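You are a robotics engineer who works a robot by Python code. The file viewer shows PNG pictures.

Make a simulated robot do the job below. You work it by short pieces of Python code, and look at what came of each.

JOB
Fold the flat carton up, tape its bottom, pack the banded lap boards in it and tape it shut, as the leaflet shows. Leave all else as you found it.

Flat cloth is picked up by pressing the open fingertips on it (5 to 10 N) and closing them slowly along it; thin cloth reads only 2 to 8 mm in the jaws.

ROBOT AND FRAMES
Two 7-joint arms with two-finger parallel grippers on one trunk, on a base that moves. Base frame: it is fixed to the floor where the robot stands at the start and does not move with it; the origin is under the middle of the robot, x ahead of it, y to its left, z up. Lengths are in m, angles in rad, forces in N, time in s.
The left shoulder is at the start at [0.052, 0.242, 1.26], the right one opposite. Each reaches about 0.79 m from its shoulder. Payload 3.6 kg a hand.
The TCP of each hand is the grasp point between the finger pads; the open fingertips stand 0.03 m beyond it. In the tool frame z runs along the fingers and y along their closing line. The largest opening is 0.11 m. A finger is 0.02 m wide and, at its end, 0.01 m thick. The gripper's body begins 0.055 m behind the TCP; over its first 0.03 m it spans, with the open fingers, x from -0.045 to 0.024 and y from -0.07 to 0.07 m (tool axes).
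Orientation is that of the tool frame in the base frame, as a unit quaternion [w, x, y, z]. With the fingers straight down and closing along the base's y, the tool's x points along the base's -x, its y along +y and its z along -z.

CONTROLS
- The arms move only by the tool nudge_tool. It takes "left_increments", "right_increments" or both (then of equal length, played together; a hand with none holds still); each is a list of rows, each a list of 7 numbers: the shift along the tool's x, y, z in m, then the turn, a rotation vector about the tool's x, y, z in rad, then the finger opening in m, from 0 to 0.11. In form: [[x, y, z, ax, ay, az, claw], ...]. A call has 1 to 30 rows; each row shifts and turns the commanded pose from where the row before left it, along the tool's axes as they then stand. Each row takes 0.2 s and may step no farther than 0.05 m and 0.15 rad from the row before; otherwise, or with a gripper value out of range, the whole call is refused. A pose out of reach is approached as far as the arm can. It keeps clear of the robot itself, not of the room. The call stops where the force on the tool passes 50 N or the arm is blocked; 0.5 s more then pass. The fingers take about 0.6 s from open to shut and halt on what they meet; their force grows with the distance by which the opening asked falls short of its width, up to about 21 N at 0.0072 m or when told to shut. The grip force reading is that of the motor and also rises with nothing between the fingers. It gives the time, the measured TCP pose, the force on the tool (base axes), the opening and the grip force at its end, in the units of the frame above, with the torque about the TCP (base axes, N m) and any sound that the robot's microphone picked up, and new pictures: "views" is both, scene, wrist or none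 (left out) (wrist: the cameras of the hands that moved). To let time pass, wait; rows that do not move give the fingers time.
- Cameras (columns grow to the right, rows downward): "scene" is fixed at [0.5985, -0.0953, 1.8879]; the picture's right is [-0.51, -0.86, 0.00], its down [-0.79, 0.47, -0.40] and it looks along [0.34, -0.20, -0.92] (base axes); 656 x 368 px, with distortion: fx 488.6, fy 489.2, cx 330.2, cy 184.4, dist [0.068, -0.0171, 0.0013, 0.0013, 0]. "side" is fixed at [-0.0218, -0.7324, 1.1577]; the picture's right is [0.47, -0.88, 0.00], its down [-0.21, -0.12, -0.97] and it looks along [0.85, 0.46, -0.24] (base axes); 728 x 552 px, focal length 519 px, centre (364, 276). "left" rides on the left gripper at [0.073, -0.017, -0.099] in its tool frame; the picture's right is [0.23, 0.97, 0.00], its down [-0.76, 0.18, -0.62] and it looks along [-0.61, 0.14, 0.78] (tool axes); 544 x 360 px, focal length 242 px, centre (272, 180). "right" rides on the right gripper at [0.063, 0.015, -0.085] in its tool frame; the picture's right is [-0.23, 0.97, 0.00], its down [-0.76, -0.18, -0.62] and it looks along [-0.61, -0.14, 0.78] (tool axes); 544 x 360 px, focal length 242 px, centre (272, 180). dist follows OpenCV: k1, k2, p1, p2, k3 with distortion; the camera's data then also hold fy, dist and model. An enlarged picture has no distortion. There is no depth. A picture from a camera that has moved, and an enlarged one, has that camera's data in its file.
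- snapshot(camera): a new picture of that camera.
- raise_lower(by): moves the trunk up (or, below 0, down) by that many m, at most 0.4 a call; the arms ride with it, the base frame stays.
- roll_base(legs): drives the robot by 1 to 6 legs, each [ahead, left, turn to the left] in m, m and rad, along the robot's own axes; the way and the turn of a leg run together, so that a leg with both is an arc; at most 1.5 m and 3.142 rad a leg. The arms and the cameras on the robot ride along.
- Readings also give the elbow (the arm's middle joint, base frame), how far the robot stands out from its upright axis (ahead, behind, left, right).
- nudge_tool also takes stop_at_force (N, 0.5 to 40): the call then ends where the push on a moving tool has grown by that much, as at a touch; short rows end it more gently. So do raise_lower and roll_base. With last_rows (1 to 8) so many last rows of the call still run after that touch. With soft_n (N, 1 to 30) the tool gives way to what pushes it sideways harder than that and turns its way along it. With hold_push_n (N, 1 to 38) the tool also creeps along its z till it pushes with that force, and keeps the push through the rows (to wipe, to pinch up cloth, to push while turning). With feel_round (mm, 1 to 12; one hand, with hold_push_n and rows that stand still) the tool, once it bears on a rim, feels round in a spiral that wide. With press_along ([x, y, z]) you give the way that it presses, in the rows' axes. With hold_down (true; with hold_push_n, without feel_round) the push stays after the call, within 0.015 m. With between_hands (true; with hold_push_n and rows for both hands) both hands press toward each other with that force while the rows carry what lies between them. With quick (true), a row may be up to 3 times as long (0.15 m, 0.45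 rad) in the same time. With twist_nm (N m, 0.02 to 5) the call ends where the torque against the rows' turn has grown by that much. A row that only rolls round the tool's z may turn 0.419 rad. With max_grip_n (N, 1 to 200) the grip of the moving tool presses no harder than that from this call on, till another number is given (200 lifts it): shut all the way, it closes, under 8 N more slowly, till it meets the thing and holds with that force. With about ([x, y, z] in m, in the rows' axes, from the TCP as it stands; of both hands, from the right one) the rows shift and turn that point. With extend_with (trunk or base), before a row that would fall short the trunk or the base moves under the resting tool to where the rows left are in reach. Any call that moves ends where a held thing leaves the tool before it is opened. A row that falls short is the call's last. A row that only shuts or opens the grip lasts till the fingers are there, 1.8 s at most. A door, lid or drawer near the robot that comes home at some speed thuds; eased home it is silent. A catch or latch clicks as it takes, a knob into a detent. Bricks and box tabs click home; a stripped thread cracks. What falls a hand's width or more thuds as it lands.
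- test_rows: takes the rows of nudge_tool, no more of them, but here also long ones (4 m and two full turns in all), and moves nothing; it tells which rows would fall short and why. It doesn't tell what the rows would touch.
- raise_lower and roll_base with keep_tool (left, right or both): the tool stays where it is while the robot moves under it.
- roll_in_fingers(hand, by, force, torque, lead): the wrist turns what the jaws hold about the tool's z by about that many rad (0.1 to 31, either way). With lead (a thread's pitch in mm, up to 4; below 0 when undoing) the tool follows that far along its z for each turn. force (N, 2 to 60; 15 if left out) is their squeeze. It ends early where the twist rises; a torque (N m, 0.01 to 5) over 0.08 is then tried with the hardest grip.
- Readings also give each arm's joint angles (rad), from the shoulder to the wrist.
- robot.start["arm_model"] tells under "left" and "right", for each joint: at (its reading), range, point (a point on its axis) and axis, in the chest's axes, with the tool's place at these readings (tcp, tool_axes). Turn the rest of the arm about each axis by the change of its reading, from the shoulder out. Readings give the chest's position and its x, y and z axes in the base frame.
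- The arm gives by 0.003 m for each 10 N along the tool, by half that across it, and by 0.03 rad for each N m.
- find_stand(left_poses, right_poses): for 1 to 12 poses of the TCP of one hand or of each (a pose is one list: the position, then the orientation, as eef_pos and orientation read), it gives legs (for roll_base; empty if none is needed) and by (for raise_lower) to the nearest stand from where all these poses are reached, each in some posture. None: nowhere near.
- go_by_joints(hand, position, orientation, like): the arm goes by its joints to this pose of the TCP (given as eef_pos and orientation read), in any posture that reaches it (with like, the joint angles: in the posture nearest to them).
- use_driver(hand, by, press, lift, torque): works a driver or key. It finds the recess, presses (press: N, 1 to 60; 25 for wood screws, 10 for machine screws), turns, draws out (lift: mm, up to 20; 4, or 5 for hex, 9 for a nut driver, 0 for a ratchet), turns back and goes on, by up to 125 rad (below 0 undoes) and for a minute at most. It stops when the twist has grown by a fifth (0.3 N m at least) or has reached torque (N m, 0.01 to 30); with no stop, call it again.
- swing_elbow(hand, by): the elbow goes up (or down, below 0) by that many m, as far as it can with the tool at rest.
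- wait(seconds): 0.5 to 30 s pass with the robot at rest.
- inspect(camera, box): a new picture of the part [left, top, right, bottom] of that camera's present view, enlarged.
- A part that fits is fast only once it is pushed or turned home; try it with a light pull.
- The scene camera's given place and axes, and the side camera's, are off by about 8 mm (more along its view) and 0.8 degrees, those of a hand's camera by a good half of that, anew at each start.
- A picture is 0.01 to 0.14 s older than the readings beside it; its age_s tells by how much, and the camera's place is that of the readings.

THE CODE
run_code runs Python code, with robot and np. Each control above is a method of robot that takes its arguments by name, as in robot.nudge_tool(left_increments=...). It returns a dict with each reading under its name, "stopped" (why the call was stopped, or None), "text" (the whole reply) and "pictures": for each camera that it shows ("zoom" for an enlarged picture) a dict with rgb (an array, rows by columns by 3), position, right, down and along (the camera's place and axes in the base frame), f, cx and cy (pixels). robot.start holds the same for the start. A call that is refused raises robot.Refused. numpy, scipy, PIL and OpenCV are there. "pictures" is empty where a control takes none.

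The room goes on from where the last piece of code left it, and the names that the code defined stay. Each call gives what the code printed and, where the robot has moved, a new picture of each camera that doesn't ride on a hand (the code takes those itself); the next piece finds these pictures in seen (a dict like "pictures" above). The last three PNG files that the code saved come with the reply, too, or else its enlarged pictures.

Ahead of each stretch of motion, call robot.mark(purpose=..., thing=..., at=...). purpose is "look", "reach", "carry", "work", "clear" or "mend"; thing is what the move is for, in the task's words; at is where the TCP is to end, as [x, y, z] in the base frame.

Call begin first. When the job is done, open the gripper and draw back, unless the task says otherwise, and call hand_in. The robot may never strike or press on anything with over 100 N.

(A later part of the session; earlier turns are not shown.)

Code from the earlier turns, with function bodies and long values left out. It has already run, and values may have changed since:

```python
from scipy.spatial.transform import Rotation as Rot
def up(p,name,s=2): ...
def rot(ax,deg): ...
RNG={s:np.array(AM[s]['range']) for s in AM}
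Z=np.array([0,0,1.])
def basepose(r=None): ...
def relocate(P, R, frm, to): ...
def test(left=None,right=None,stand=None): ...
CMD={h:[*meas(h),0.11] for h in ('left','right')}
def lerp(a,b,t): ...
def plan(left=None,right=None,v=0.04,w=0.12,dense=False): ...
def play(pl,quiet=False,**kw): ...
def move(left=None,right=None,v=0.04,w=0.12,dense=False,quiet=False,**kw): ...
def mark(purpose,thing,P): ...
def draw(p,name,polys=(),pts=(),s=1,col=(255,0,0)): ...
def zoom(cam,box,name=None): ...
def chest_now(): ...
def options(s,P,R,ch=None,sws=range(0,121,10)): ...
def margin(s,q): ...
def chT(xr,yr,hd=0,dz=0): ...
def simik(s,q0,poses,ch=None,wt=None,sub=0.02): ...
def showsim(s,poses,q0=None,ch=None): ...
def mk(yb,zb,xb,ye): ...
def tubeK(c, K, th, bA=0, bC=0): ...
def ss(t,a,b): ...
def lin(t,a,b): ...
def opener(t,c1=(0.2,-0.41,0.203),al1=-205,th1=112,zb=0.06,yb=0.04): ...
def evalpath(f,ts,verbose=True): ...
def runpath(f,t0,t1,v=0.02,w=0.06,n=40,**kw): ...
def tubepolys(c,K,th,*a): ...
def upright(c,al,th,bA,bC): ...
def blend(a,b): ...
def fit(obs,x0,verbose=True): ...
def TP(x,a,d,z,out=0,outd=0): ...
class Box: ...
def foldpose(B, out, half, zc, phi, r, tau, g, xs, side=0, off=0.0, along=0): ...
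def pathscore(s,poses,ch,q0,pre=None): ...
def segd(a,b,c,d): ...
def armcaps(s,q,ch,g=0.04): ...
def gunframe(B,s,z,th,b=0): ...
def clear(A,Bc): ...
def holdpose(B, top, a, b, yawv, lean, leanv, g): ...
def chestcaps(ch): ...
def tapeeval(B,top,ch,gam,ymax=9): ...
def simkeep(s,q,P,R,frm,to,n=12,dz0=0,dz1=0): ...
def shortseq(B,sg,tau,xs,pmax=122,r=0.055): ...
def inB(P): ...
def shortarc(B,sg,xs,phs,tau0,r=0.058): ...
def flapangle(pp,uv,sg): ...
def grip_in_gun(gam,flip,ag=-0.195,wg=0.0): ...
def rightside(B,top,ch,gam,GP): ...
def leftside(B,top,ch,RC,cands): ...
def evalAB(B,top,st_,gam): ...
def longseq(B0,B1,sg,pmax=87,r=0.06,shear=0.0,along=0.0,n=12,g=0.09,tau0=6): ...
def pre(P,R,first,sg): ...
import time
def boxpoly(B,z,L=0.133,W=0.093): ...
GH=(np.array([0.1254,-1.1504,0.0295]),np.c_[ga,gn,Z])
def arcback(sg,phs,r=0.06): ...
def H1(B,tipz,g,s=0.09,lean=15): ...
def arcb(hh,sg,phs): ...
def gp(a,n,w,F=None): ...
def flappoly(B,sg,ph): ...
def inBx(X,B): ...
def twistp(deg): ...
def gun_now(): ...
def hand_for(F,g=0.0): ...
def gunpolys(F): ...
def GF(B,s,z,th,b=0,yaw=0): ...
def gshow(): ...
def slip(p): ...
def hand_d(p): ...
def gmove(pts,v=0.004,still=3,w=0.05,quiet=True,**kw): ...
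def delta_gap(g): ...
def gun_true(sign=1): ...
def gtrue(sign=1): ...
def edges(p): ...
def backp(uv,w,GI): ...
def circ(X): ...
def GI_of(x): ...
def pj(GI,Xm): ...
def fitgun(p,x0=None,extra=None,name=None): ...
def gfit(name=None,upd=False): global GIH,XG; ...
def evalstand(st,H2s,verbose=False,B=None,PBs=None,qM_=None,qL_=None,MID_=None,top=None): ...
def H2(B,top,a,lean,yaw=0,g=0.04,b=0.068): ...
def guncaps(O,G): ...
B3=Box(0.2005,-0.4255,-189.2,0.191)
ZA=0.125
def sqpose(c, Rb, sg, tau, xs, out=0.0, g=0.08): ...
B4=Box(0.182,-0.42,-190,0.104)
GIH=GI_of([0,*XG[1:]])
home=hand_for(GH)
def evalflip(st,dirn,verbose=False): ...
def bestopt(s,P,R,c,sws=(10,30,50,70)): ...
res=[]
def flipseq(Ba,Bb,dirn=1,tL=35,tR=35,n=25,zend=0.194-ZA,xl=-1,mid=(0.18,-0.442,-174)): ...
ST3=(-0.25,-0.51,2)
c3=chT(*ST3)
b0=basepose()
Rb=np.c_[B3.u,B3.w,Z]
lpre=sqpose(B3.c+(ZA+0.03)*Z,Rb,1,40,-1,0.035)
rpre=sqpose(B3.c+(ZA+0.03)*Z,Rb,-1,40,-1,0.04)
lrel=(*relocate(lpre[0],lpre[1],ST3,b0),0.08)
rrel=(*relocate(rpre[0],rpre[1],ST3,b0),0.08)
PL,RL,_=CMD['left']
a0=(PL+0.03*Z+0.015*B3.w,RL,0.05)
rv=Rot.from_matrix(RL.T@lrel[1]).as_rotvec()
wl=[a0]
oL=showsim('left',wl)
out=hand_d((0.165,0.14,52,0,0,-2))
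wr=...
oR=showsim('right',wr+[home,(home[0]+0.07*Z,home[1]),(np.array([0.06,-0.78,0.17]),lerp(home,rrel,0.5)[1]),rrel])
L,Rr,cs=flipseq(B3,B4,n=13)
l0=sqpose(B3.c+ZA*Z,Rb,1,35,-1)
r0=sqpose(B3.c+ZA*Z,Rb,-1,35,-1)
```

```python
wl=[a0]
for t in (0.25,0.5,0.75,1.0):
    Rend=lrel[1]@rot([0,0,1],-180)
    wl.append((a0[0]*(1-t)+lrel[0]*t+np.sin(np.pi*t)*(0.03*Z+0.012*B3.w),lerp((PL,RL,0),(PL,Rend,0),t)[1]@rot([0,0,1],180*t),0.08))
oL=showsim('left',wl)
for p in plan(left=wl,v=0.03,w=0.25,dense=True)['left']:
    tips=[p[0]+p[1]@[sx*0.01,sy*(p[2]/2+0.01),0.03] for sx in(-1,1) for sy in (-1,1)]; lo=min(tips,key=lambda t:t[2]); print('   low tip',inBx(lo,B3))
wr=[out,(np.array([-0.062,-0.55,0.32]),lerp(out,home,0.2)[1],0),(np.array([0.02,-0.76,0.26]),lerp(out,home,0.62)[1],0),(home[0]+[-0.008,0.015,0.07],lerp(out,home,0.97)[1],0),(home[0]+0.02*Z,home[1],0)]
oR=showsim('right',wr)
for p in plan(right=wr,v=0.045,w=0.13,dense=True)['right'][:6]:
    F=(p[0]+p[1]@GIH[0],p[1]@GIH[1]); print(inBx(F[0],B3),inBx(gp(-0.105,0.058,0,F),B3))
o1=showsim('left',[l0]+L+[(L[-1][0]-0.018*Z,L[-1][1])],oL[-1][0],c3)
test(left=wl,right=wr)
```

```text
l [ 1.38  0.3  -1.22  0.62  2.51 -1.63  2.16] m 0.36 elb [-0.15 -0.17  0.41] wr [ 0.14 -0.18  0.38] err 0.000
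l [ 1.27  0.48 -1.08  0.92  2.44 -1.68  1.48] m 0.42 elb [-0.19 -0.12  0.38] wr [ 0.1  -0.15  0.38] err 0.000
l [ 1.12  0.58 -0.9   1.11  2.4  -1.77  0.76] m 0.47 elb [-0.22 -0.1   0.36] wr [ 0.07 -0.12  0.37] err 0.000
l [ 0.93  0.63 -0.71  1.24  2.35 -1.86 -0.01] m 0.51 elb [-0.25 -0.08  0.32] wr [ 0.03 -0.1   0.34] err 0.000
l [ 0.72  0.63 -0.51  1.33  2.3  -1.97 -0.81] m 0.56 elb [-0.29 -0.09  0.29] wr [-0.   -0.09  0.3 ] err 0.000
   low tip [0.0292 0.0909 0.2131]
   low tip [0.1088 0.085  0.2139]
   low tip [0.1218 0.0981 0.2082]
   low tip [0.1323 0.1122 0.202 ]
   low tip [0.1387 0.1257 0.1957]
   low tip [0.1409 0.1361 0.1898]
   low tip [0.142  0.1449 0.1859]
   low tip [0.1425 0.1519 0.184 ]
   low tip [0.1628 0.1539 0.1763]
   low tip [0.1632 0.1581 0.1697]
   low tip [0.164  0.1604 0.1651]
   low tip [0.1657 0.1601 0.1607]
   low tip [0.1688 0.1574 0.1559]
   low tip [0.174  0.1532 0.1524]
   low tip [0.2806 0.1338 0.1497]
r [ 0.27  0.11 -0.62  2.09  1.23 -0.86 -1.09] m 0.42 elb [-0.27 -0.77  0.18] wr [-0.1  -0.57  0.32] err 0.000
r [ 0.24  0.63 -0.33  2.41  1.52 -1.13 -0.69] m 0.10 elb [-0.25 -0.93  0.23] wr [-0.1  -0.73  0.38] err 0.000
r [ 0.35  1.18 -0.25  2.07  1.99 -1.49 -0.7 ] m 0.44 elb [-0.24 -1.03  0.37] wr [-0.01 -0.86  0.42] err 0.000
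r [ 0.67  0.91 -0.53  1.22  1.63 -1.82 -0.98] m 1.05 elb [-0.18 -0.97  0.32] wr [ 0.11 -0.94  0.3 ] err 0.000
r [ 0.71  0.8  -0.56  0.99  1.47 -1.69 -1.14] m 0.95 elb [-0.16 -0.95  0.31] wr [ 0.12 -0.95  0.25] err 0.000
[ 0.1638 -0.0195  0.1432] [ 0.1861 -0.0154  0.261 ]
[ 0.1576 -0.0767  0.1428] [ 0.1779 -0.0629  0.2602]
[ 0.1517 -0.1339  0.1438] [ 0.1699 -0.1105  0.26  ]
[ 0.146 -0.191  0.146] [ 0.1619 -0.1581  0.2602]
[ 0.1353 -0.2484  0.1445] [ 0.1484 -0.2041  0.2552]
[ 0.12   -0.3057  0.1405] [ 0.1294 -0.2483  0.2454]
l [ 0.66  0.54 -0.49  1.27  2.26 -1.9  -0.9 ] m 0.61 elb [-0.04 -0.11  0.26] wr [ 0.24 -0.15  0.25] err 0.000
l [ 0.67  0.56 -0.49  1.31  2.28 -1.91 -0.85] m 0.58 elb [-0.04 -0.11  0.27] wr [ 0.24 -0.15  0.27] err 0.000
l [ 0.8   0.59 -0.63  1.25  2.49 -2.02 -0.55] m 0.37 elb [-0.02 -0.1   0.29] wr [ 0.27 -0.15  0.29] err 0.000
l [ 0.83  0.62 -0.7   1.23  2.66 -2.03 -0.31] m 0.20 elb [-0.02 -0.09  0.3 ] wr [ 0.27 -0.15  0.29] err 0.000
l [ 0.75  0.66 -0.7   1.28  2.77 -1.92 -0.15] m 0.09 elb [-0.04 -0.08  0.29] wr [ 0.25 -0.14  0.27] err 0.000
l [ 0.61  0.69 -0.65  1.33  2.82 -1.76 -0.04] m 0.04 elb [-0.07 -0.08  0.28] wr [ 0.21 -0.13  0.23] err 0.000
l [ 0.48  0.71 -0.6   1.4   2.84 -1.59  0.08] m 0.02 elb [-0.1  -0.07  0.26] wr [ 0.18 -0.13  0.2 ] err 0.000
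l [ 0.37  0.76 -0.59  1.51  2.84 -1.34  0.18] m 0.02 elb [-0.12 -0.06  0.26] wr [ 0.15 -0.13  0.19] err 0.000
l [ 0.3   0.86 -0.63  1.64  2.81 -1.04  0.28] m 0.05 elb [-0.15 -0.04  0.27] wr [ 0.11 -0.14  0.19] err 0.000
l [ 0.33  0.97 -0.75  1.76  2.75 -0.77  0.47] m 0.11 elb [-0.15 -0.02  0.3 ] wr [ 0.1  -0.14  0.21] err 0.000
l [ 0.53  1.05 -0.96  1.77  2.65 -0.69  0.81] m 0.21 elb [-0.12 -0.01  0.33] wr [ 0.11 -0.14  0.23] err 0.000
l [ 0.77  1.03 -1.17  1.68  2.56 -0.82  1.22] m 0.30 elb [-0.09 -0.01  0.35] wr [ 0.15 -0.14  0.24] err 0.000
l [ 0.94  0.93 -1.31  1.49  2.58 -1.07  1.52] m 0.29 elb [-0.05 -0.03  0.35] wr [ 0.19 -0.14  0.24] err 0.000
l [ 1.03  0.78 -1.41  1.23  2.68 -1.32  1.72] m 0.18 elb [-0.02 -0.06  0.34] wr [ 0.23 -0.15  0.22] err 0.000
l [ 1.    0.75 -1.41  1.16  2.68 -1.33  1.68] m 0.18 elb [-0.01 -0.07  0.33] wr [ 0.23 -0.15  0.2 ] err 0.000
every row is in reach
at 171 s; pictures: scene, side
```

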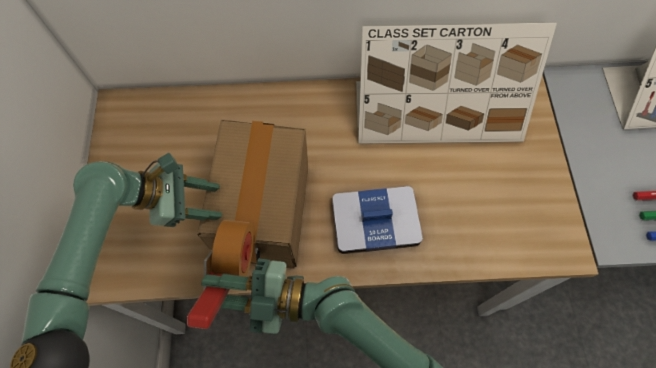

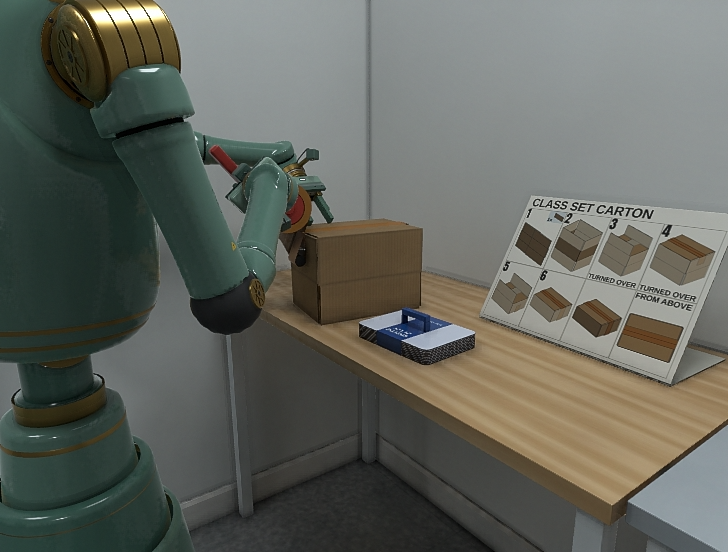

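```python
def evalflip(st,dirn,mid,swL,swR,verbose=False,tL=35,tR=38):
    c=chT(*st); xl=-1 if dirn>0 else 1
    L,Rr,cs=flipseq(B3,B4,dirn,tL,tR,n=11,xl=xl,mid=mid)
    if dirn<0: Rr=[(p[0],p[1]@rot([0,0,1],180),p[2]) for p in Rr]
    out=[]
    for s,pp,sw in (('left',L,swL),('right',Rr,swR)):
        op=[o for o in options(s,pp[0][0],pp[0][1],c,[sw]) if o[1][5]<0]
        if not op: out.append((-1,)); continue
        q0=op[0][1].copy()
        if dirn<0 and q0[6]<-1: out.append((-2,)); continue
        oo=simik(s,q0,pp+[(pp[-1][0]-0.018*Z,pp[-1][1])],c,sub=0.04)
        if verbose:
            for q_,e,w_,er in oo: print(s[0],np.round(q_,2),'m %.2f'%margin(s,q_),np.round(e,2),np.round(w_,2),'%.3f'%er)
        m=min(min(margin(s,o[0]),o[0][3]-0.3) for o in oo) if max(o[3] for o in oo)<0.002 else -0.5
        cc=min(clear(armcaps(s,o[0],c)[1:],chestcaps(c))[0] for o in oo[::2])
        out.append((round(float(m),2),round(float(max(o[1][1] for o in oo)),2),round(float(min(o[1][2] for o in oo)),2),round(float(cc),2)))
    return out
t0=time.time()
for dirn in (1,-1):
  for st in [(-0.25,-0.51,2),(-0.27,-0.55,2),(-0.27,-0.55,12),(-0.29,-0.50,12)]:
    for mid in [(0.18,-0.442,-174),(0.16,-0.44,-166)]:
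      for sw in ((5,20) if dirn>0 else (40,70)):
        print(dirn,st,mid,sw,evalflip(st,dirn,mid,sw,sw+10))
print(time.time()-t0)
```

```text
1 (-0.25, -0.51, 2) (0.18, -0.442, -174) 5 [(0.21, -0.08, 0.19, 0.16), (0.32, -0.79, 0.18, 0.11)]
1 (-0.25, -0.51, 2) (0.18, -0.442, -174) 20 [(0.18, -0.04, 0.22, 0.19), (0.23, -0.84, 0.2, 0.16)]
1 (-0.25, -0.51, 2) (0.16, -0.44, -166) 5 [(0.22, -0.1, 0.18, 0.12), (0.18, -0.79, 0.18, 0.11)]
1 (-0.25, -0.51, 2) (0.16, -0.44, -166) 20 [(0.29, -0.05, 0.2, 0.18), (0.1, -0.83, 0.2, 0.16)]
1 (-0.27, -0.55, 2) (0.18, -0.442, -174) 5 [(0.09, -0.1, 0.22, 0.19), (0.33, -0.81, 0.19, 0.11)]
1 (-0.27, -0.55, 2) (0.18, -0.442, -174) 20 [(0.05, -0.07, 0.24, 0.21), (0.27, -0.85, 0.21, 0.15)]
1 (-0.27, -0.55, 2) (0.16, -0.44, -166) 5 [(0.17, -0.11, 0.19, 0.16), (0.26, -0.81, 0.19, 0.11)]
1 (-0.27, -0.55, 2) (0.16, -0.44, -166) 20 [(0.18, -0.07, 0.22, 0.21), (0.15, -0.83, 0.21, 0.15)]
1 (-0.27, -0.55, 12) (0.18, -0.442, -174) 5 [(0.13, -0.13, 0.21, 0.17), (0.29, -0.81, 0.18, 0.11)]
1 (-0.27, -0.55, 12) (0.18, -0.442, -174) 20 [(0.08, -0.1, 0.23, 0.2), (0.22, -0.86, 0.2, 0.17)]
1 (-0.27, -0.55, 12) (0.16, -0.44, -166) 5 [(0.21, -0.14, 0.19, 0.15), (0.26, -0.81, 0.18, 0.11)]
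1 (-0.27, -0.55, 12) (0.16, -0.44, -166) 20 [(0.2, -0.1, 0.21, 0.19), (0.18, -0.85, 0.2, 0.17)]
1 (-0.29, -0.5, 12) (0.18, -0.442, -174) 5 [(0.05, -0.14, 0.19, 0.12), (0.25, -0.78, 0.19, 0.13)]
1 (-0.29, -0.5, 12) (0.18, -0.442, -174) 20 [(0.05, -0.1, 0.21, 0.16), (0.17, -0.83, 0.21, 0.18)]
1 (-0.29, -0.5, 12) (0.16, -0.44, -166) 5 [(0.05, -0.14, 0.18, 0.09), (0.12, -0.78, 0.19, 0.13)]
1 (-0.29, -0.5, 12) (0.16, -0.44, -166) 20 [(0.05, -0.09, 0.19, 0.15), (0.05, -0.82, 0.21, 0.18)]
-1 (-0.25, -0.51, 2) (0.18, -0.442, -174) 40 [(0.01, -0.11, 0.18, 0.12), (0.19, -0.81, 0.18, 0.12)]
-1 (-0.25, -0.51, 2) (0.18, -0.442, -174) 70 [(0.14, -0.02, 0.23, 0.19), (0.13, -0.87, 0.34, 0.18)]
-1 (-0.25, -0.51, 2) (0.16, -0.44, -166) 40 [(0.08, -0.11, 0.17, 0.09), (0.17, -0.79, 0.18, 0.1)]
-1 (-0.25, -0.51, 2) (0.16, -0.44, -166) 70 [(0.26, -0.01, 0.23, 0.19), (0.04, -0.84, 0.21, 0.17)]
-1 (-0.27, -0.55, 2) (0.18, -0.442, -174) 40 [(0.0, -0.14, 0.19, 0.14), (0.16, -0.84, 0.19, 0.13)]
-1 (-0.27, -0.55, 2) (0.18, -0.442, -174) 70 [(0.05, -0.05, 0.24, 0.2), (0.05, -0.87, 0.34, 0.18)]
-1 (-0.27, -0.55, 2) (0.16, -0.44, -166) 40 [(0.01, -0.14, 0.18, 0.11), (0.16, -0.82, 0.19, 0.12)]
-1 (-0.27, -0.55, 2) (0.16, -0.44, -166) 70 [(0.15, -0.04, 0.24, 0.21), (0.06, -0.84, 0.22, 0.17)]
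-1 (-0.27, -0.55, 12) (0.18, -0.442, -174) 40 [(0.13, -0.15, 0.2, 0.15), (0.09, -0.86, 0.19, 0.15)]
-1 (-0.27, -0.55, 12) (0.18, -0.442, -174) 70 [(0.04, -0.07, 0.25, 0.21), (0.0, -0.88, 0.31, 0.18)]
-1 (-0.27, -0.55, 12) (0.16, -0.44, -166) 40 [(0.22, -0.14, 0.18, 0.13), (0.09, -0.84, 0.18, 0.13)]
-1 (-0.27, -0.55, 12) (0.16, -0.44, -166) 70 [(0.16, -0.06, 0.23, 0.2), (0.0, -0.88, 0.33, 0.19)]
-1 (-0.29, -0.5, 12) (0.18, -0.442, -174) 40 [(-0.5, -0.12, 0.2, 0.14), (0.24, -0.77, 0.18, 0.11)]
-1 (-0.29, -0.5, 12) (0.18, -0.442, -174) 70 [(-0.5, -0.05, 0.24, 0.19), (0.1, -0.84, 0.21, 0.19)]
-1 (-0.29, -0.5, 12) (0.16, -0.44, -166) 40 [(0.05, -0.11, 0.18, 0.12), (0.14, -0.75, 0.17, 0.09)]
-1 (-0.29, -0.5, 12) (0.16, -0.44, -166) 70 [(0.05, -0.03, 0.23, 0.19), (0.03, -0.82, 0.21, 0.19)]
12.605430603027344
at 171 s; pictures: none, as the robot has not moved
```

```python
def flipseq(Ba,Bb,dirn=1,tL=35,tR=35,n=25,zend=0.194-ZA,xl=-1,mid=(0.18,-0.442,-174)):
    L=[];Rr=[];cs=[]
    a=np.r_[Ba.c[:2],Ba.al]; b=np.r_[Bb.c[:2],Bb.al]; m=np.array(mid)
    for i,t in enumerate(np.linspace(0,1,n)):
        ph=180*t; p=a+(m-a)*ss(t,-0.05,0.27)+(b-m)*ss(t,0.45,1.0); Bt=Box(*p,0.191)
        Rb=rot(Bt.w,dirn*ph)@np.c_[Bt.u,Bt.w,Z]
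        low=min((Rb@[a_,0,z_-ZA])[2] for a_ in(-0.133,0.133) for z_ in (0,0.195))
        hh=max(-low+0.018,np.interp(t,[0,0.2,0.5,0.72,1],[ZA+0.018,0.20,0.19,0.168,zend+0.018]))
        c=Bt.c+hh*Z; tb=np.interp(ph,[0,50,100,180],[1,0,-0.6,-1]); cs.append((c,Rb))
        L.append(sqpose(c,Rb,1,tL*tb,xl)); Rr.append(sqpose(c,Rb,-1,tR*tb,-1))
    return L,Rr,cs
for st in [(-0.25,-0.53,2),(-0.25,-0.55,8),(-0.24,-0.57,8),(-0.24,-0.57,16)]:
    for mid in [(0.18,-0.442,-175),(0.17,-0.44,-169)]:
      for sw in (5,20):
        print(st,mid,sw,evalflip(st,1,mid,sw,35,tL=30,tR=33))
```

```text
(-0.25, -0.53, 2) (0.18, -0.442, -175) 5 [(0.2, -0.12, 0.18, 0.13), (0.4, -0.87, 0.21, 0.15)]
(-0.25, -0.53, 2) (0.18, -0.442, -175) 20 [(0.28, -0.08, 0.2, 0.17), (0.4, -0.87, 0.21, 0.15)]
(-0.25, -0.53, 2) (0.17, -0.44, -169) 5 [(0.2, -0.13, 0.17, 0.1), (0.3, -0.86, 0.21, 0.16)]
(-0.25, -0.53, 2) (0.17, -0.44, -169) 20 [(0.37, -0.09, 0.19, 0.15), (0.3, -0.86, 0.21, 0.16)]
(-0.25, -0.55, 8) (0.18, -0.442, -175) 5 [(0.22, -0.13, 0.19, 0.15), (0.35, -0.89, 0.2, 0.14)]
(-0.25, -0.55, 8) (0.18, -0.442, -175) 20 [(0.24, -0.1, 0.21, 0.18), (0.35, -0.89, 0.2, 0.14)]
(-0.25, -0.55, 8) (0.17, -0.44, -169) 5 [(0.23, -0.14, 0.18, 0.12), (0.32, -0.88, 0.21, 0.15)]
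(-0.25, -0.55, 8) (0.17, -0.44, -169) 20 [(0.33, -0.1, 0.2, 0.16), (0.32, -0.88, 0.21, 0.15)]
(-0.24, -0.57, 8) (0.18, -0.442, -175) 5 [(0.11, -0.14, 0.19, 0.15), (0.32, -0.9, 0.2, 0.12)]
(-0.24, -0.57, 8) (0.18, -0.442, -175) 20 [(0.18, -0.11, 0.21, 0.19), (0.32, -0.9, 0.2, 0.12)]
(-0.24, -0.57, 8) (0.17, -0.44, -169) 5 [(0.12, -0.15, 0.18, 0.12), (0.28, -0.9, 0.21, 0.13)]
(-0.24, -0.57, 8) (0.17, -0.44, -169) 20 [(0.27, -0.11, 0.2, 0.17), (0.28, -0.9, 0.21, 0.13)]
(-0.24, -0.57, 16) (0.18, -0.442, -175) 5 [(-0.04, -0.15, 0.2, 0.15), (0.32, -0.9, 0.19, 0.12)]
(-0.24, -0.57, 16) (0.18, -0.442, -175) 20 [(-0.04, -0.13, 0.22, 0.18), (0.32, -0.9, 0.19, 0.12)]
(-0.24, -0.57, 16) (0.17, -0.44, -169) 5 [(-0.04, -0.16, 0.18, 0.13), (0.0, -0.9, 0.2, 0.15)]
(-0.24, -0.57, 16) (0.17, -0.44, -169) 20 [(-0.04, -0.13, 0.2, 0.17), (0.0, -0.9, 0.2, 0.15)]
at 171 s; pictures: none, as the robot has not moved
```

```python
mark('clear','tape gun off the carton',out[0])
r=move(right=[out],v=0.012); F=gfit(upd=True)
s2=zoom('side',[250,190,370,310],None); up(s2,'a.png',1.5); s1=zoom('scene',[175,195,315,300],None); up(s1,'b.png',2)
```

```text
t 172.2 stopped None
L P [ 0.1493 -0.3333  0.2211] dcmd [-1.4  1.4 -5.3] [ 0.3  0.1 -0.1] F [ 0.4  0.1 12.1] T [-0.18  0.02  0.03] gap 0.0504 0.1
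   q [ 1.34  0.28 -1.23  0.63  2.48 -1.57  2.12] elb [-0.15 -0.18  0.39]
R P [-0.071  -0.3857  0.318 ] dcmd [ 0.2  1.2 -0.6] [0.1 0.4 0.1] F [ 0.7 -0.3 -4.7] T [0.   0.29 0.01] gap 0.023 21.3
   q [ 0.28  0.12 -0.62  2.1   1.22 -0.87 -1.08] elb [-0.26 -0.77  0.18]
base [-0.4416 -0.5359 10.1372] out [0.684, 0.326, 0.371, 0.331] chest [-0.409 -0.53   0.482] ["right joints allow a turn about the tool's z of: [1.396, -5.411]"]
delta -2.7 slip x 10.4 z 0.1 roty 0.49  cost 90
  seen roller [ 0.1657 -0.0015  0.1401] th 52.3
at 172 s; pictures: scene, side, a.png, b.png
```

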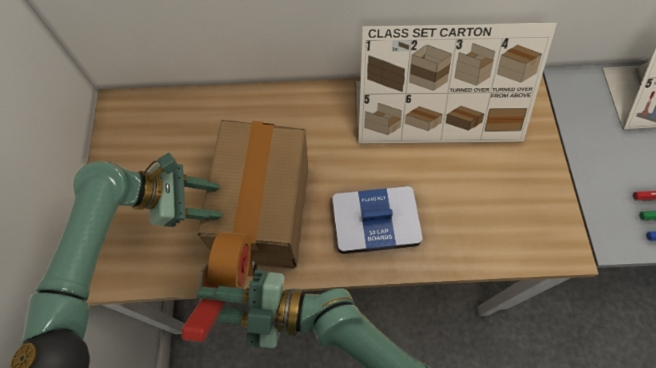

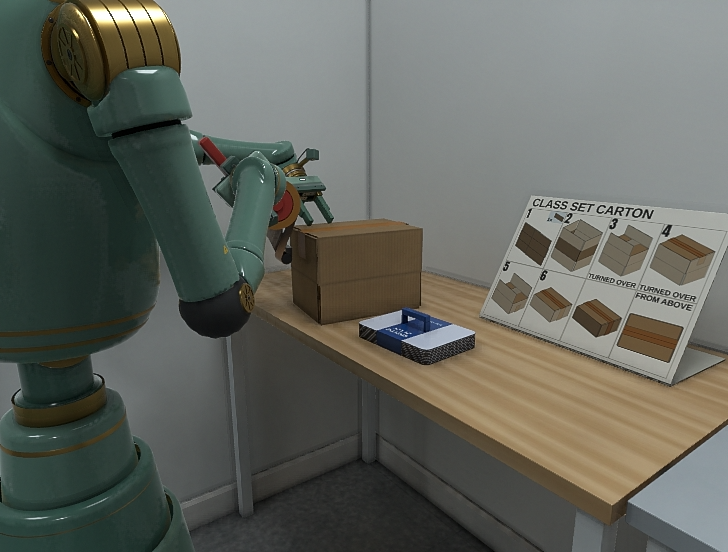

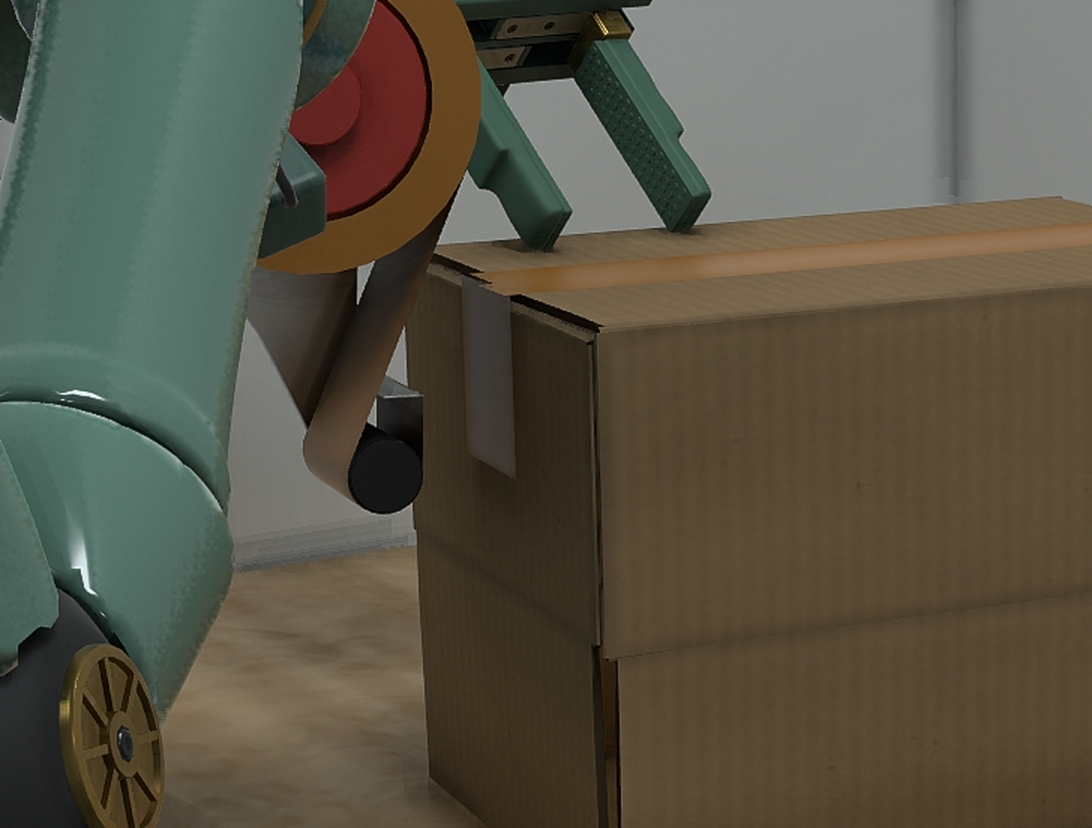

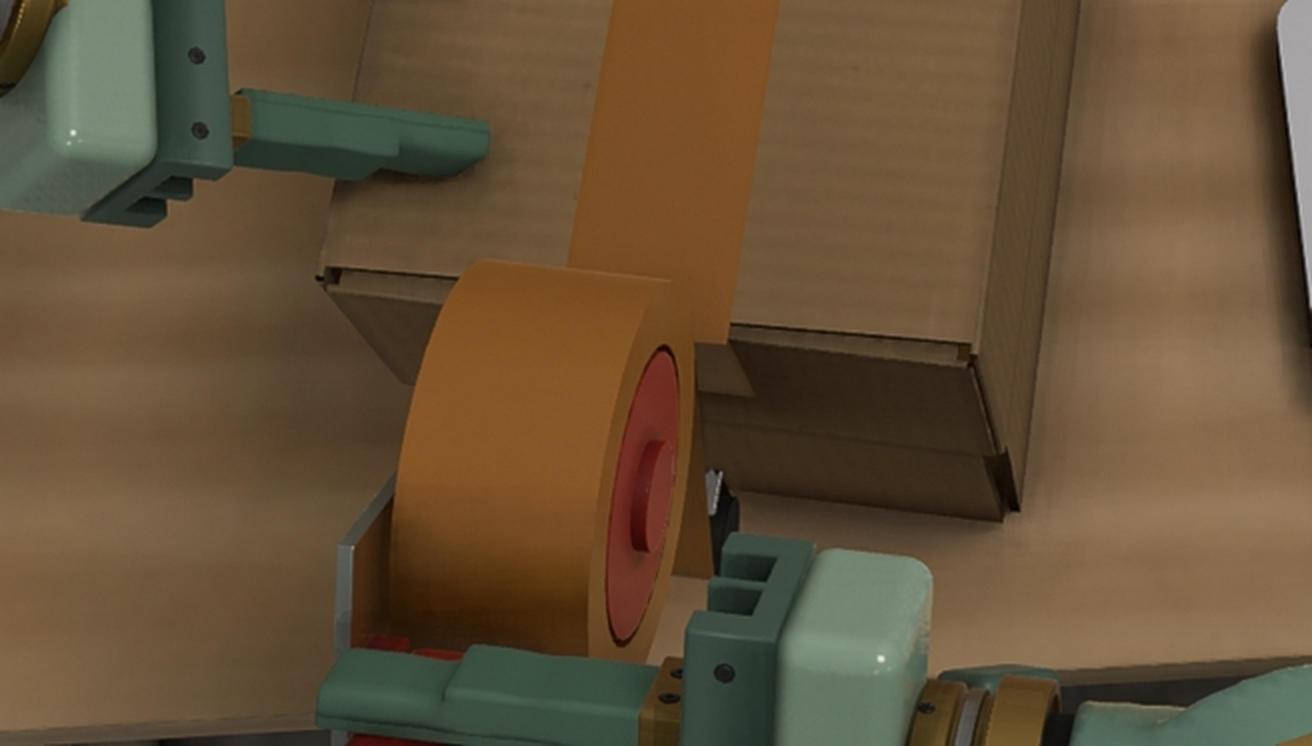

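```python
ST3=(-0.255,-0.545,6); c3=chT(*ST3); b0=basepose(); MIDF=(0.175,-0.44,-171)
lpre=sqpose(B3.c+(ZA+0.02)*Z,Rb,1,33,-1,0.03); rpre=sqpose(B3.c+(ZA+0.03)*Z,Rb,-1,36,-1,0.035)
lrel=(*relocate(lpre[0],lpre[1],ST3,b0),0.08); rrel=(*relocate(rpre[0],rpre[1],ST3,b0),0.08)
PL,RL,_=CMD['left']; a0=(PL+0.035*Z+0.015*B3.w,RL,0.05)
wl=[a0]; Rend=lrel[1]@rot([0,0,1],-180)
for t in (0.25,0.5,0.75,1.0):
    wl.append((a0[0]*(1-t)+lrel[0]*t+np.sin(np.pi*t)*(0.03*Z+0.012*B3.w),lerp((PL,RL,0),(PL,Rend,0),t)[1]@rot([0,0,1],180*t),0.08))
home=hand_for(GH)
wr=[(np.array([-0.064,-0.55,0.32]),lerp(out,home,0.2)[1],0),(np.array([0.02,-0.76,0.26]),lerp(out,home,0.62)[1],0),(home[0]+[-0.008,0.015,0.07],lerp(out,home,0.97)[1],0),(home[0]+0.018*Z,home[1],0)]
pL=plan(left=wl,v=[0.02,0.04,0.04,0.04,0.04],w=0.148,dense=True)['left']
def retime(h_,ws,n,v=0.045,w=0.13):
    k_=1.0
    for it in range(60):
        vv=[x*k_ for x in v] if isinstance(v,list) else v*k_
        p=plan(**{h_:ws},v=vv,w=w*k_,dense=True)[h_]
        if len(p)>=n: break
        k_*=0.97
    return p
pR=retime('right',wr,len(pL),v=[0.045,0.048,0.045,0.025]); n=max(len(pL),len(pR)); pL+=[pL[-1]]*(n-len(pL)); pR+=[pR[-1]]*(n-len(pR)); print(n)
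pL=[(p[0],p[1],0.05 if i<8 else 0.08) for i,p in enumerate(pL)]
o=showsim('left',wl); print(np.round(lrel[0],3))
for p in pL[:12]:
    tips=[p[0]+p[1]@[sx*0.01,sy*(p[2]/2+0.01),0.03] for sx in(-1,1) for sy in (-1,1)]; print('   low tip',inBx(min(tips,key=lambda t:t[2]),B3))
t_=test(left=wl,right=[wr[0]]+wr)
```

```text
24
l [ 1.38  0.31 -1.22  0.64  2.51 -1.63  2.17] m 0.35 elb [-0.15 -0.17  0.41] wr [ 0.14 -0.18  0.38] err 0.000
l [ 1.28  0.44 -1.06  0.83  2.48 -1.73  1.44] m 0.38 elb [-0.18 -0.13  0.39] wr [ 0.11 -0.14  0.37] err 0.000
l [ 1.14  0.51 -0.88  0.94  2.46 -1.85  0.68] m 0.40 elb [-0.2  -0.11  0.36] wr [ 0.09 -0.11  0.35] err 0.000
l [ 0.98  0.53 -0.69  1.    2.44 -1.98 -0.11] m 0.42 elb [-0.23 -0.11  0.32] wr [ 0.06 -0.09  0.32] err 0.000
l [ 0.82  0.5  -0.49  1.    2.4  -2.13 -0.93] m 0.46 elb [-0.25 -0.12  0.29] wr [ 0.03 -0.07  0.27] err 0.000
[ 0.018 -0.233  0.163]
   low tip [0.0292 0.0863 0.2064]
   low tip [0.0974 0.076  0.2227]
   low tip [0.1031 0.084  0.2191]
   low tip [0.108  0.0918 0.2157]
   low tip [0.1122 0.0995 0.2125]
   low tip [0.1158 0.107  0.2097]
   low tip [0.1189 0.1141 0.2073]
   low tip [0.1213 0.1203 0.204 ]
   low tip [0.1327 0.1319 0.1905]
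   low tip [0.1326 0.1376 0.1864]
   low tip [0.1321 0.1428 0.1831]
   low tip [0.1314 0.1472 0.1806]
every row is in reach
at 172 s; pictures: scene, side
```

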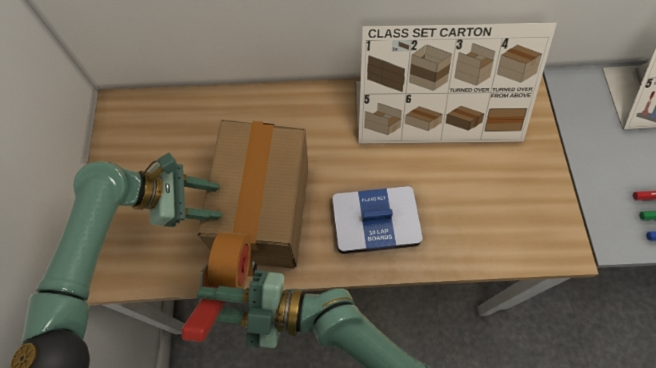

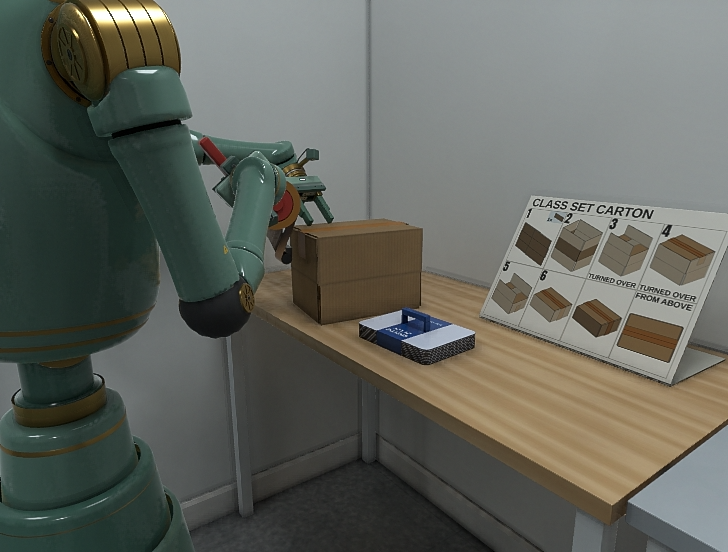

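```python
lpre=sqpose(B3.c+(ZA+0.02)*Z,Rb,1,52,-1,0.028); lrel=(*relocate(lpre[0],lpre[1],ST3,b0),0.08)
wl=[a0]; Rend=lrel[1]@rot([0,0,1],-180)
for t in (0.25,0.5,0.75,1.0):
    wl.append((a0[0]*(1-t)+lrel[0]*t+np.sin(np.pi*t)*(0.032*Z+0.006*B3.w),lerp((PL,RL,0),(PL,Rend,0),t)[1]@rot([0,0,1],180*t),0.08))
pL=plan(left=wl,v=[0.02,0.04,0.04,0.04,0.04],w=0.148,dense=True)['left']
pR=retime('right',wr,len(pL),v=[0.045,0.048,0.045,0.025]); n=max(len(pL),len(pR)); pL+=[pL[-1]]*(n-len(pL)); pR+=[pR[-1]]*(n-len(pR))
pL=[(p[0],p[1],0.05 if i<10 else 0.08) for i,p in enumerate(pL)]
o=showsim('left',wl)
cl=[]
for p in pL:
    pts_=[p[0]+p[1]@[sx*0.01,sy*(p[2]/2+0.01),0.03] for sx in(-1,1) for sy in (-1,1)]+[p[0]+p[1]@[0.073,-0.017,-0.099]]
    d=[np.linalg.norm(np.maximum(np.abs(inBx(X,B3))-[0.133,0.093,0.195],0)) for X in pts_]; cl.append(round(min(d),3))
print(cl)
if min(cl)>0.009 and max(oo[2][1] for oo in o)<-0.11:
    mark('carry','tape gun back to its place',pR[-1][0])
    r=play({'left':pL,'right':pR}); F=gfit(upd=True); print(np.round(F[0],4),np.round(F[1],3))
    g2=zoom('side',[440,300,680,480],None); draw(g2,'a.png',gunpolys(F)+gunpolys(GH)[1:2],s=1.5)
```

```text
l [ 1.38  0.31 -1.22  0.64  2.51 -1.63  2.17] m 0.35 elb [-0.15 -0.17  0.41] wr [ 0.14 -0.18  0.38] err 0.000
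l [ 1.3   0.45 -1.1   0.91  2.41 -1.7   1.5 ] m 0.45 elb [-0.18 -0.13  0.39] wr [ 0.11 -0.16  0.39] err 0.000
l [ 1.19  0.54 -0.96  1.08  2.34 -1.8   0.79] m 0.52 elb [-0.2  -0.11  0.37] wr [ 0.08 -0.14  0.38] err 0.000
l [ 1.03  0.59 -0.81  1.21  2.26 -1.9   0.04] m 0.60 elb [-0.23 -0.1   0.34] wr [ 0.06 -0.13  0.36] err 0.000
l [ 0.85  0.59 -0.65  1.29  2.16 -1.99 -0.77] m 0.70 elb [-0.26 -0.1   0.3 ] wr [ 0.03 -0.12  0.32] err 0.000
[np.float64(0.011), np.float64(0.028), np.float64(0.025), np.float64(0.022), np.float64(0.02), np.float64(0.021), np.float64(0.024), np.float64(0.026), np.float64(0.026), np.float64(0.029), np.float64(0.043), np.float64(0.049), np.float64(0.055), np.float64(0.058), np.float64(0.053), np.float64(0.051), np.float64(0.053), np.float64(0.058), np.float64(0.06), np.float64(0.057), np.float64(0.054), np.float64(0.051), np.float64(0.049), np.float64(0.047), np.float64(0.047)]
t 177.8 stopped None
L P [ 0.0173 -0.2418  0.1735] dcmd [-0.4  2.7 -1. ] [-0.4 -0.2  0.1] F [-0.1 -0.6 -0.1] T [0.02 0.01 0.  ] gap 0.0802 0.0
   q [ 0.85  0.59 -0.64  1.31  2.17 -2.01 -0.74] elb [-0.26 -0.1   0.3 ]
R P [ 0.1217 -0.9463  0.0568] dcmd [-0.4  0.5 -1.9] [-0.5  0.5 -0.1] F [-0.2  0.2 -4.5] T [ 0.35  0.16 -0.01] gap 0.0219 20.8
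   q [ 0.7   0.82 -0.57  1.01  1.5  -1.68 -1.13] elb [-0.16 -0.95  0.31]
base [-0.4417 -0.5359 10.1372] out [0.594, 0.326, 0.477, 0.605] chest [-0.407 -0.532  0.481] ["left joints allow a turn about the tool's z of: [2.618, -4.363]", "right joints allow a turn about the tool's z of: [4.189, -1.745]"]
delta -0.0 slip x 11.1 z -0.5 roty -3.06  cost 84
  seen roller [-0.0625 -0.7264  0.0358] th 11.7
[ 0.1261 -1.1505  0.0358] [[ 0.162  0.987  0.003]
 [-0.984  0.162 -0.07 ]
 [-0.069  0.009  0.998]]
at 178 s; pictures: scene, side, a.png
```

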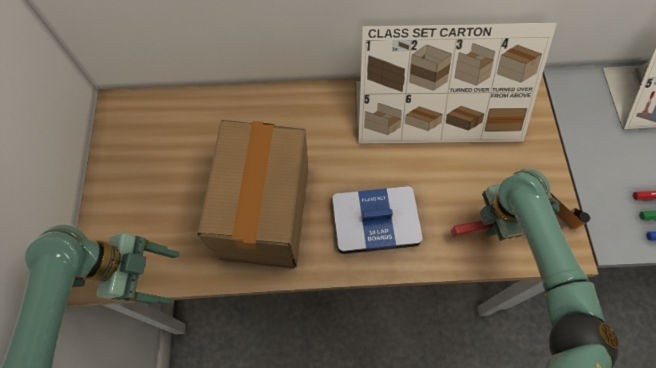

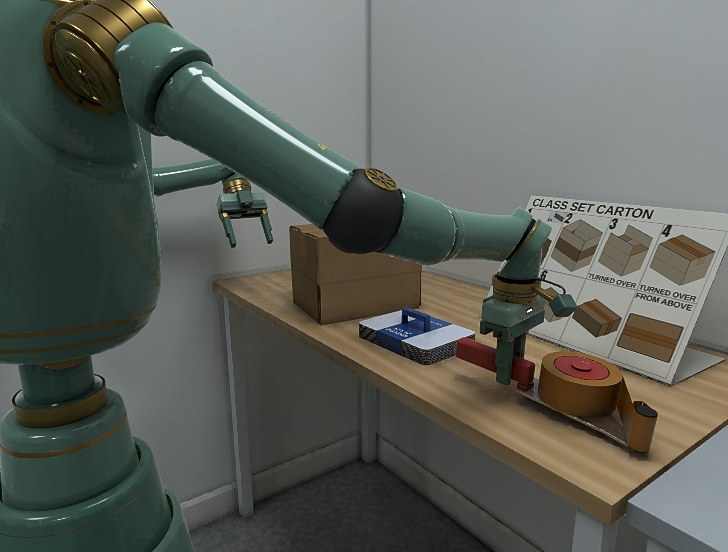

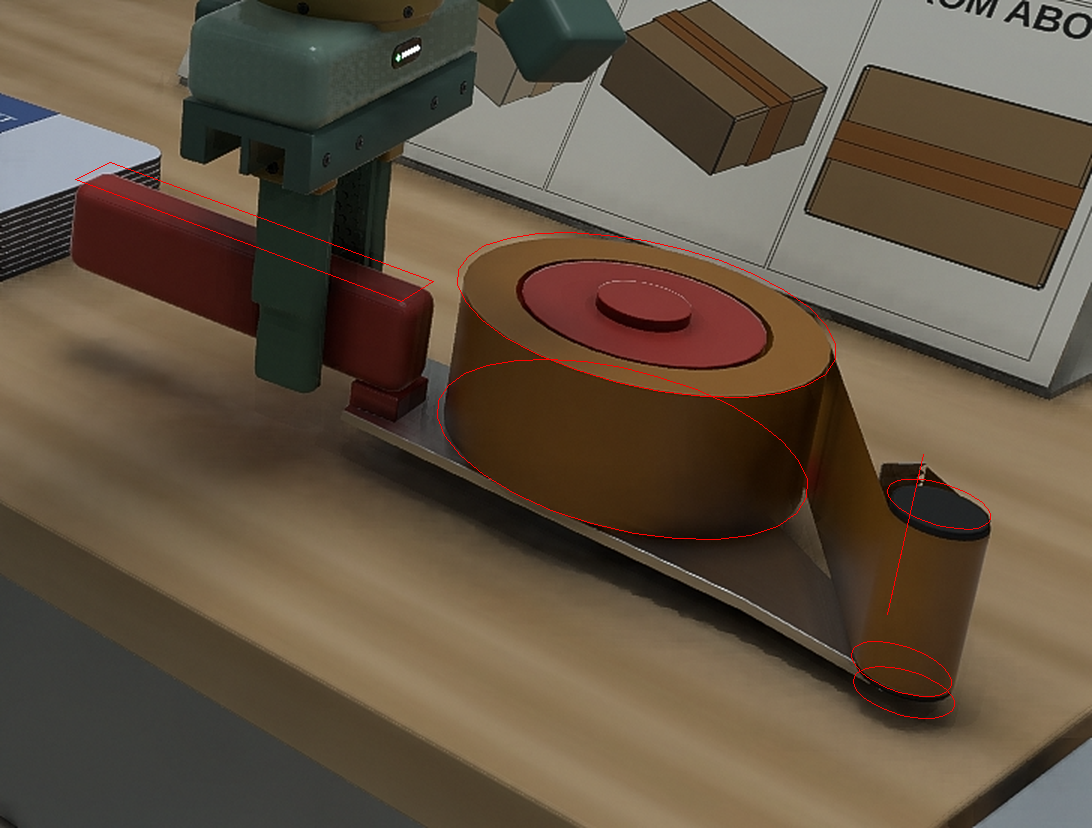

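```python
mark('carry','tape gun down at its place',home[0])
hd_=home[0].copy(); hd_[2]=0.0352
r=move(right=[(hd_+0.006*Z,None,None),(hd_,None,None)],v=[0.005,0.003])
fz=r['right_force'][2]
if fz>-2.5:
    mark('clear','tape gun',rrel[0])
    r=play({'right':[(hd_,home[1],0.03),(hd_,home[1],0.05),(hd_,home[1],0.05)]},quiet=True)
    wr=[(hd_+0.06*Z,home[1],0.05),(np.array([0.07,-0.80,0.17]),lerp(home,rrel,0.45)[1],0.08),rrel]
    pR=plan(right=wr,v=[0.025,0.048,0.045],w=0.13,dense=True)['right']; pR=[(p[0],p[1],0.05 if i<4 else 0.08) for i,p in enumerate(pR)]
    r=play({'right':pR})
g2=zoom('side',[440,300,680,480],None); draw(g2,'a.png',gunpolys(GH),s=1.5); g1=zoom('scene',[435,160,605,260],None); draw(g1,'b.png',gunpolys(GH),s=2)
print(np.round(rrel[0],3))
```

```text
t 179.3 stopped None
L P [ 0.0173 -0.2415  0.1734] dcmd [-0.4  2.5 -0.9] [-0.4 -0.2 -0.1] F [-0.9  0.3  0.6] T [ 0.04 -0.   -0.02] gap 0.0802 0.0
   q [ 0.85  0.59 -0.64  1.31  2.17 -2.01 -0.74] elb [-0.26 -0.1   0.3 ]
R P [ 0.1226 -0.9459  0.0359] dcmd [-1.3  0.  -0.7] [1.  0.3 0.1] F [-0.9  1.1 -0.5] T [-0.35  0.16  0.05] gap 0.0219 20.9
   q [ 0.71  0.78 -0.59  0.94  1.43 -1.63 -1.17] elb [-0.16 -0.94  0.3 ]
base [-0.4417 -0.5359 10.1372] out [0.594, 0.326, 0.477, 0.601] chest [-0.407 -0.532  0.481] ["right joints allow a turn about the tool's z of: [4.189, -1.745]"]
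t 184.3 stopped None
L P [ 0.0173 -0.2413  0.1735] dcmd [-0.3  2.3 -1. ] [-0.3 -0.4 -0.1] F [-0.1 -0.9  0.2] T [-0.03  0.01  0.02] gap 0.0802 0.0
   q [ 0.85  0.59 -0.64  1.31  2.16 -2.01 -0.74] elb [-0.26 -0.1   0.3 ]
R P [-0.009  -0.5392  0.1755] dcmd [-0.6 -0.4 -1. ] [ 0.2  0.2 -0. ] F [ 0.4 -0.   0.3] T [ 0.02 -0.   -0.02] gap 0.0799 0.1
   q [ 0.36  0.52 -0.51  1.96  1.56 -1.34 -0.32] elb [-0.23 -0.89  0.22]
base [-0.4417 -0.5359 10.1372] out [0.594, 0.326, 0.476, 0.458] chest [-0.41  -0.53   0.482] ["right joints allow a turn about the tool's z of: [3.316, -2.618]"]
[-0.01  -0.54   0.175]
at 184 s; pictures: scene, side, a.png, b.png
```

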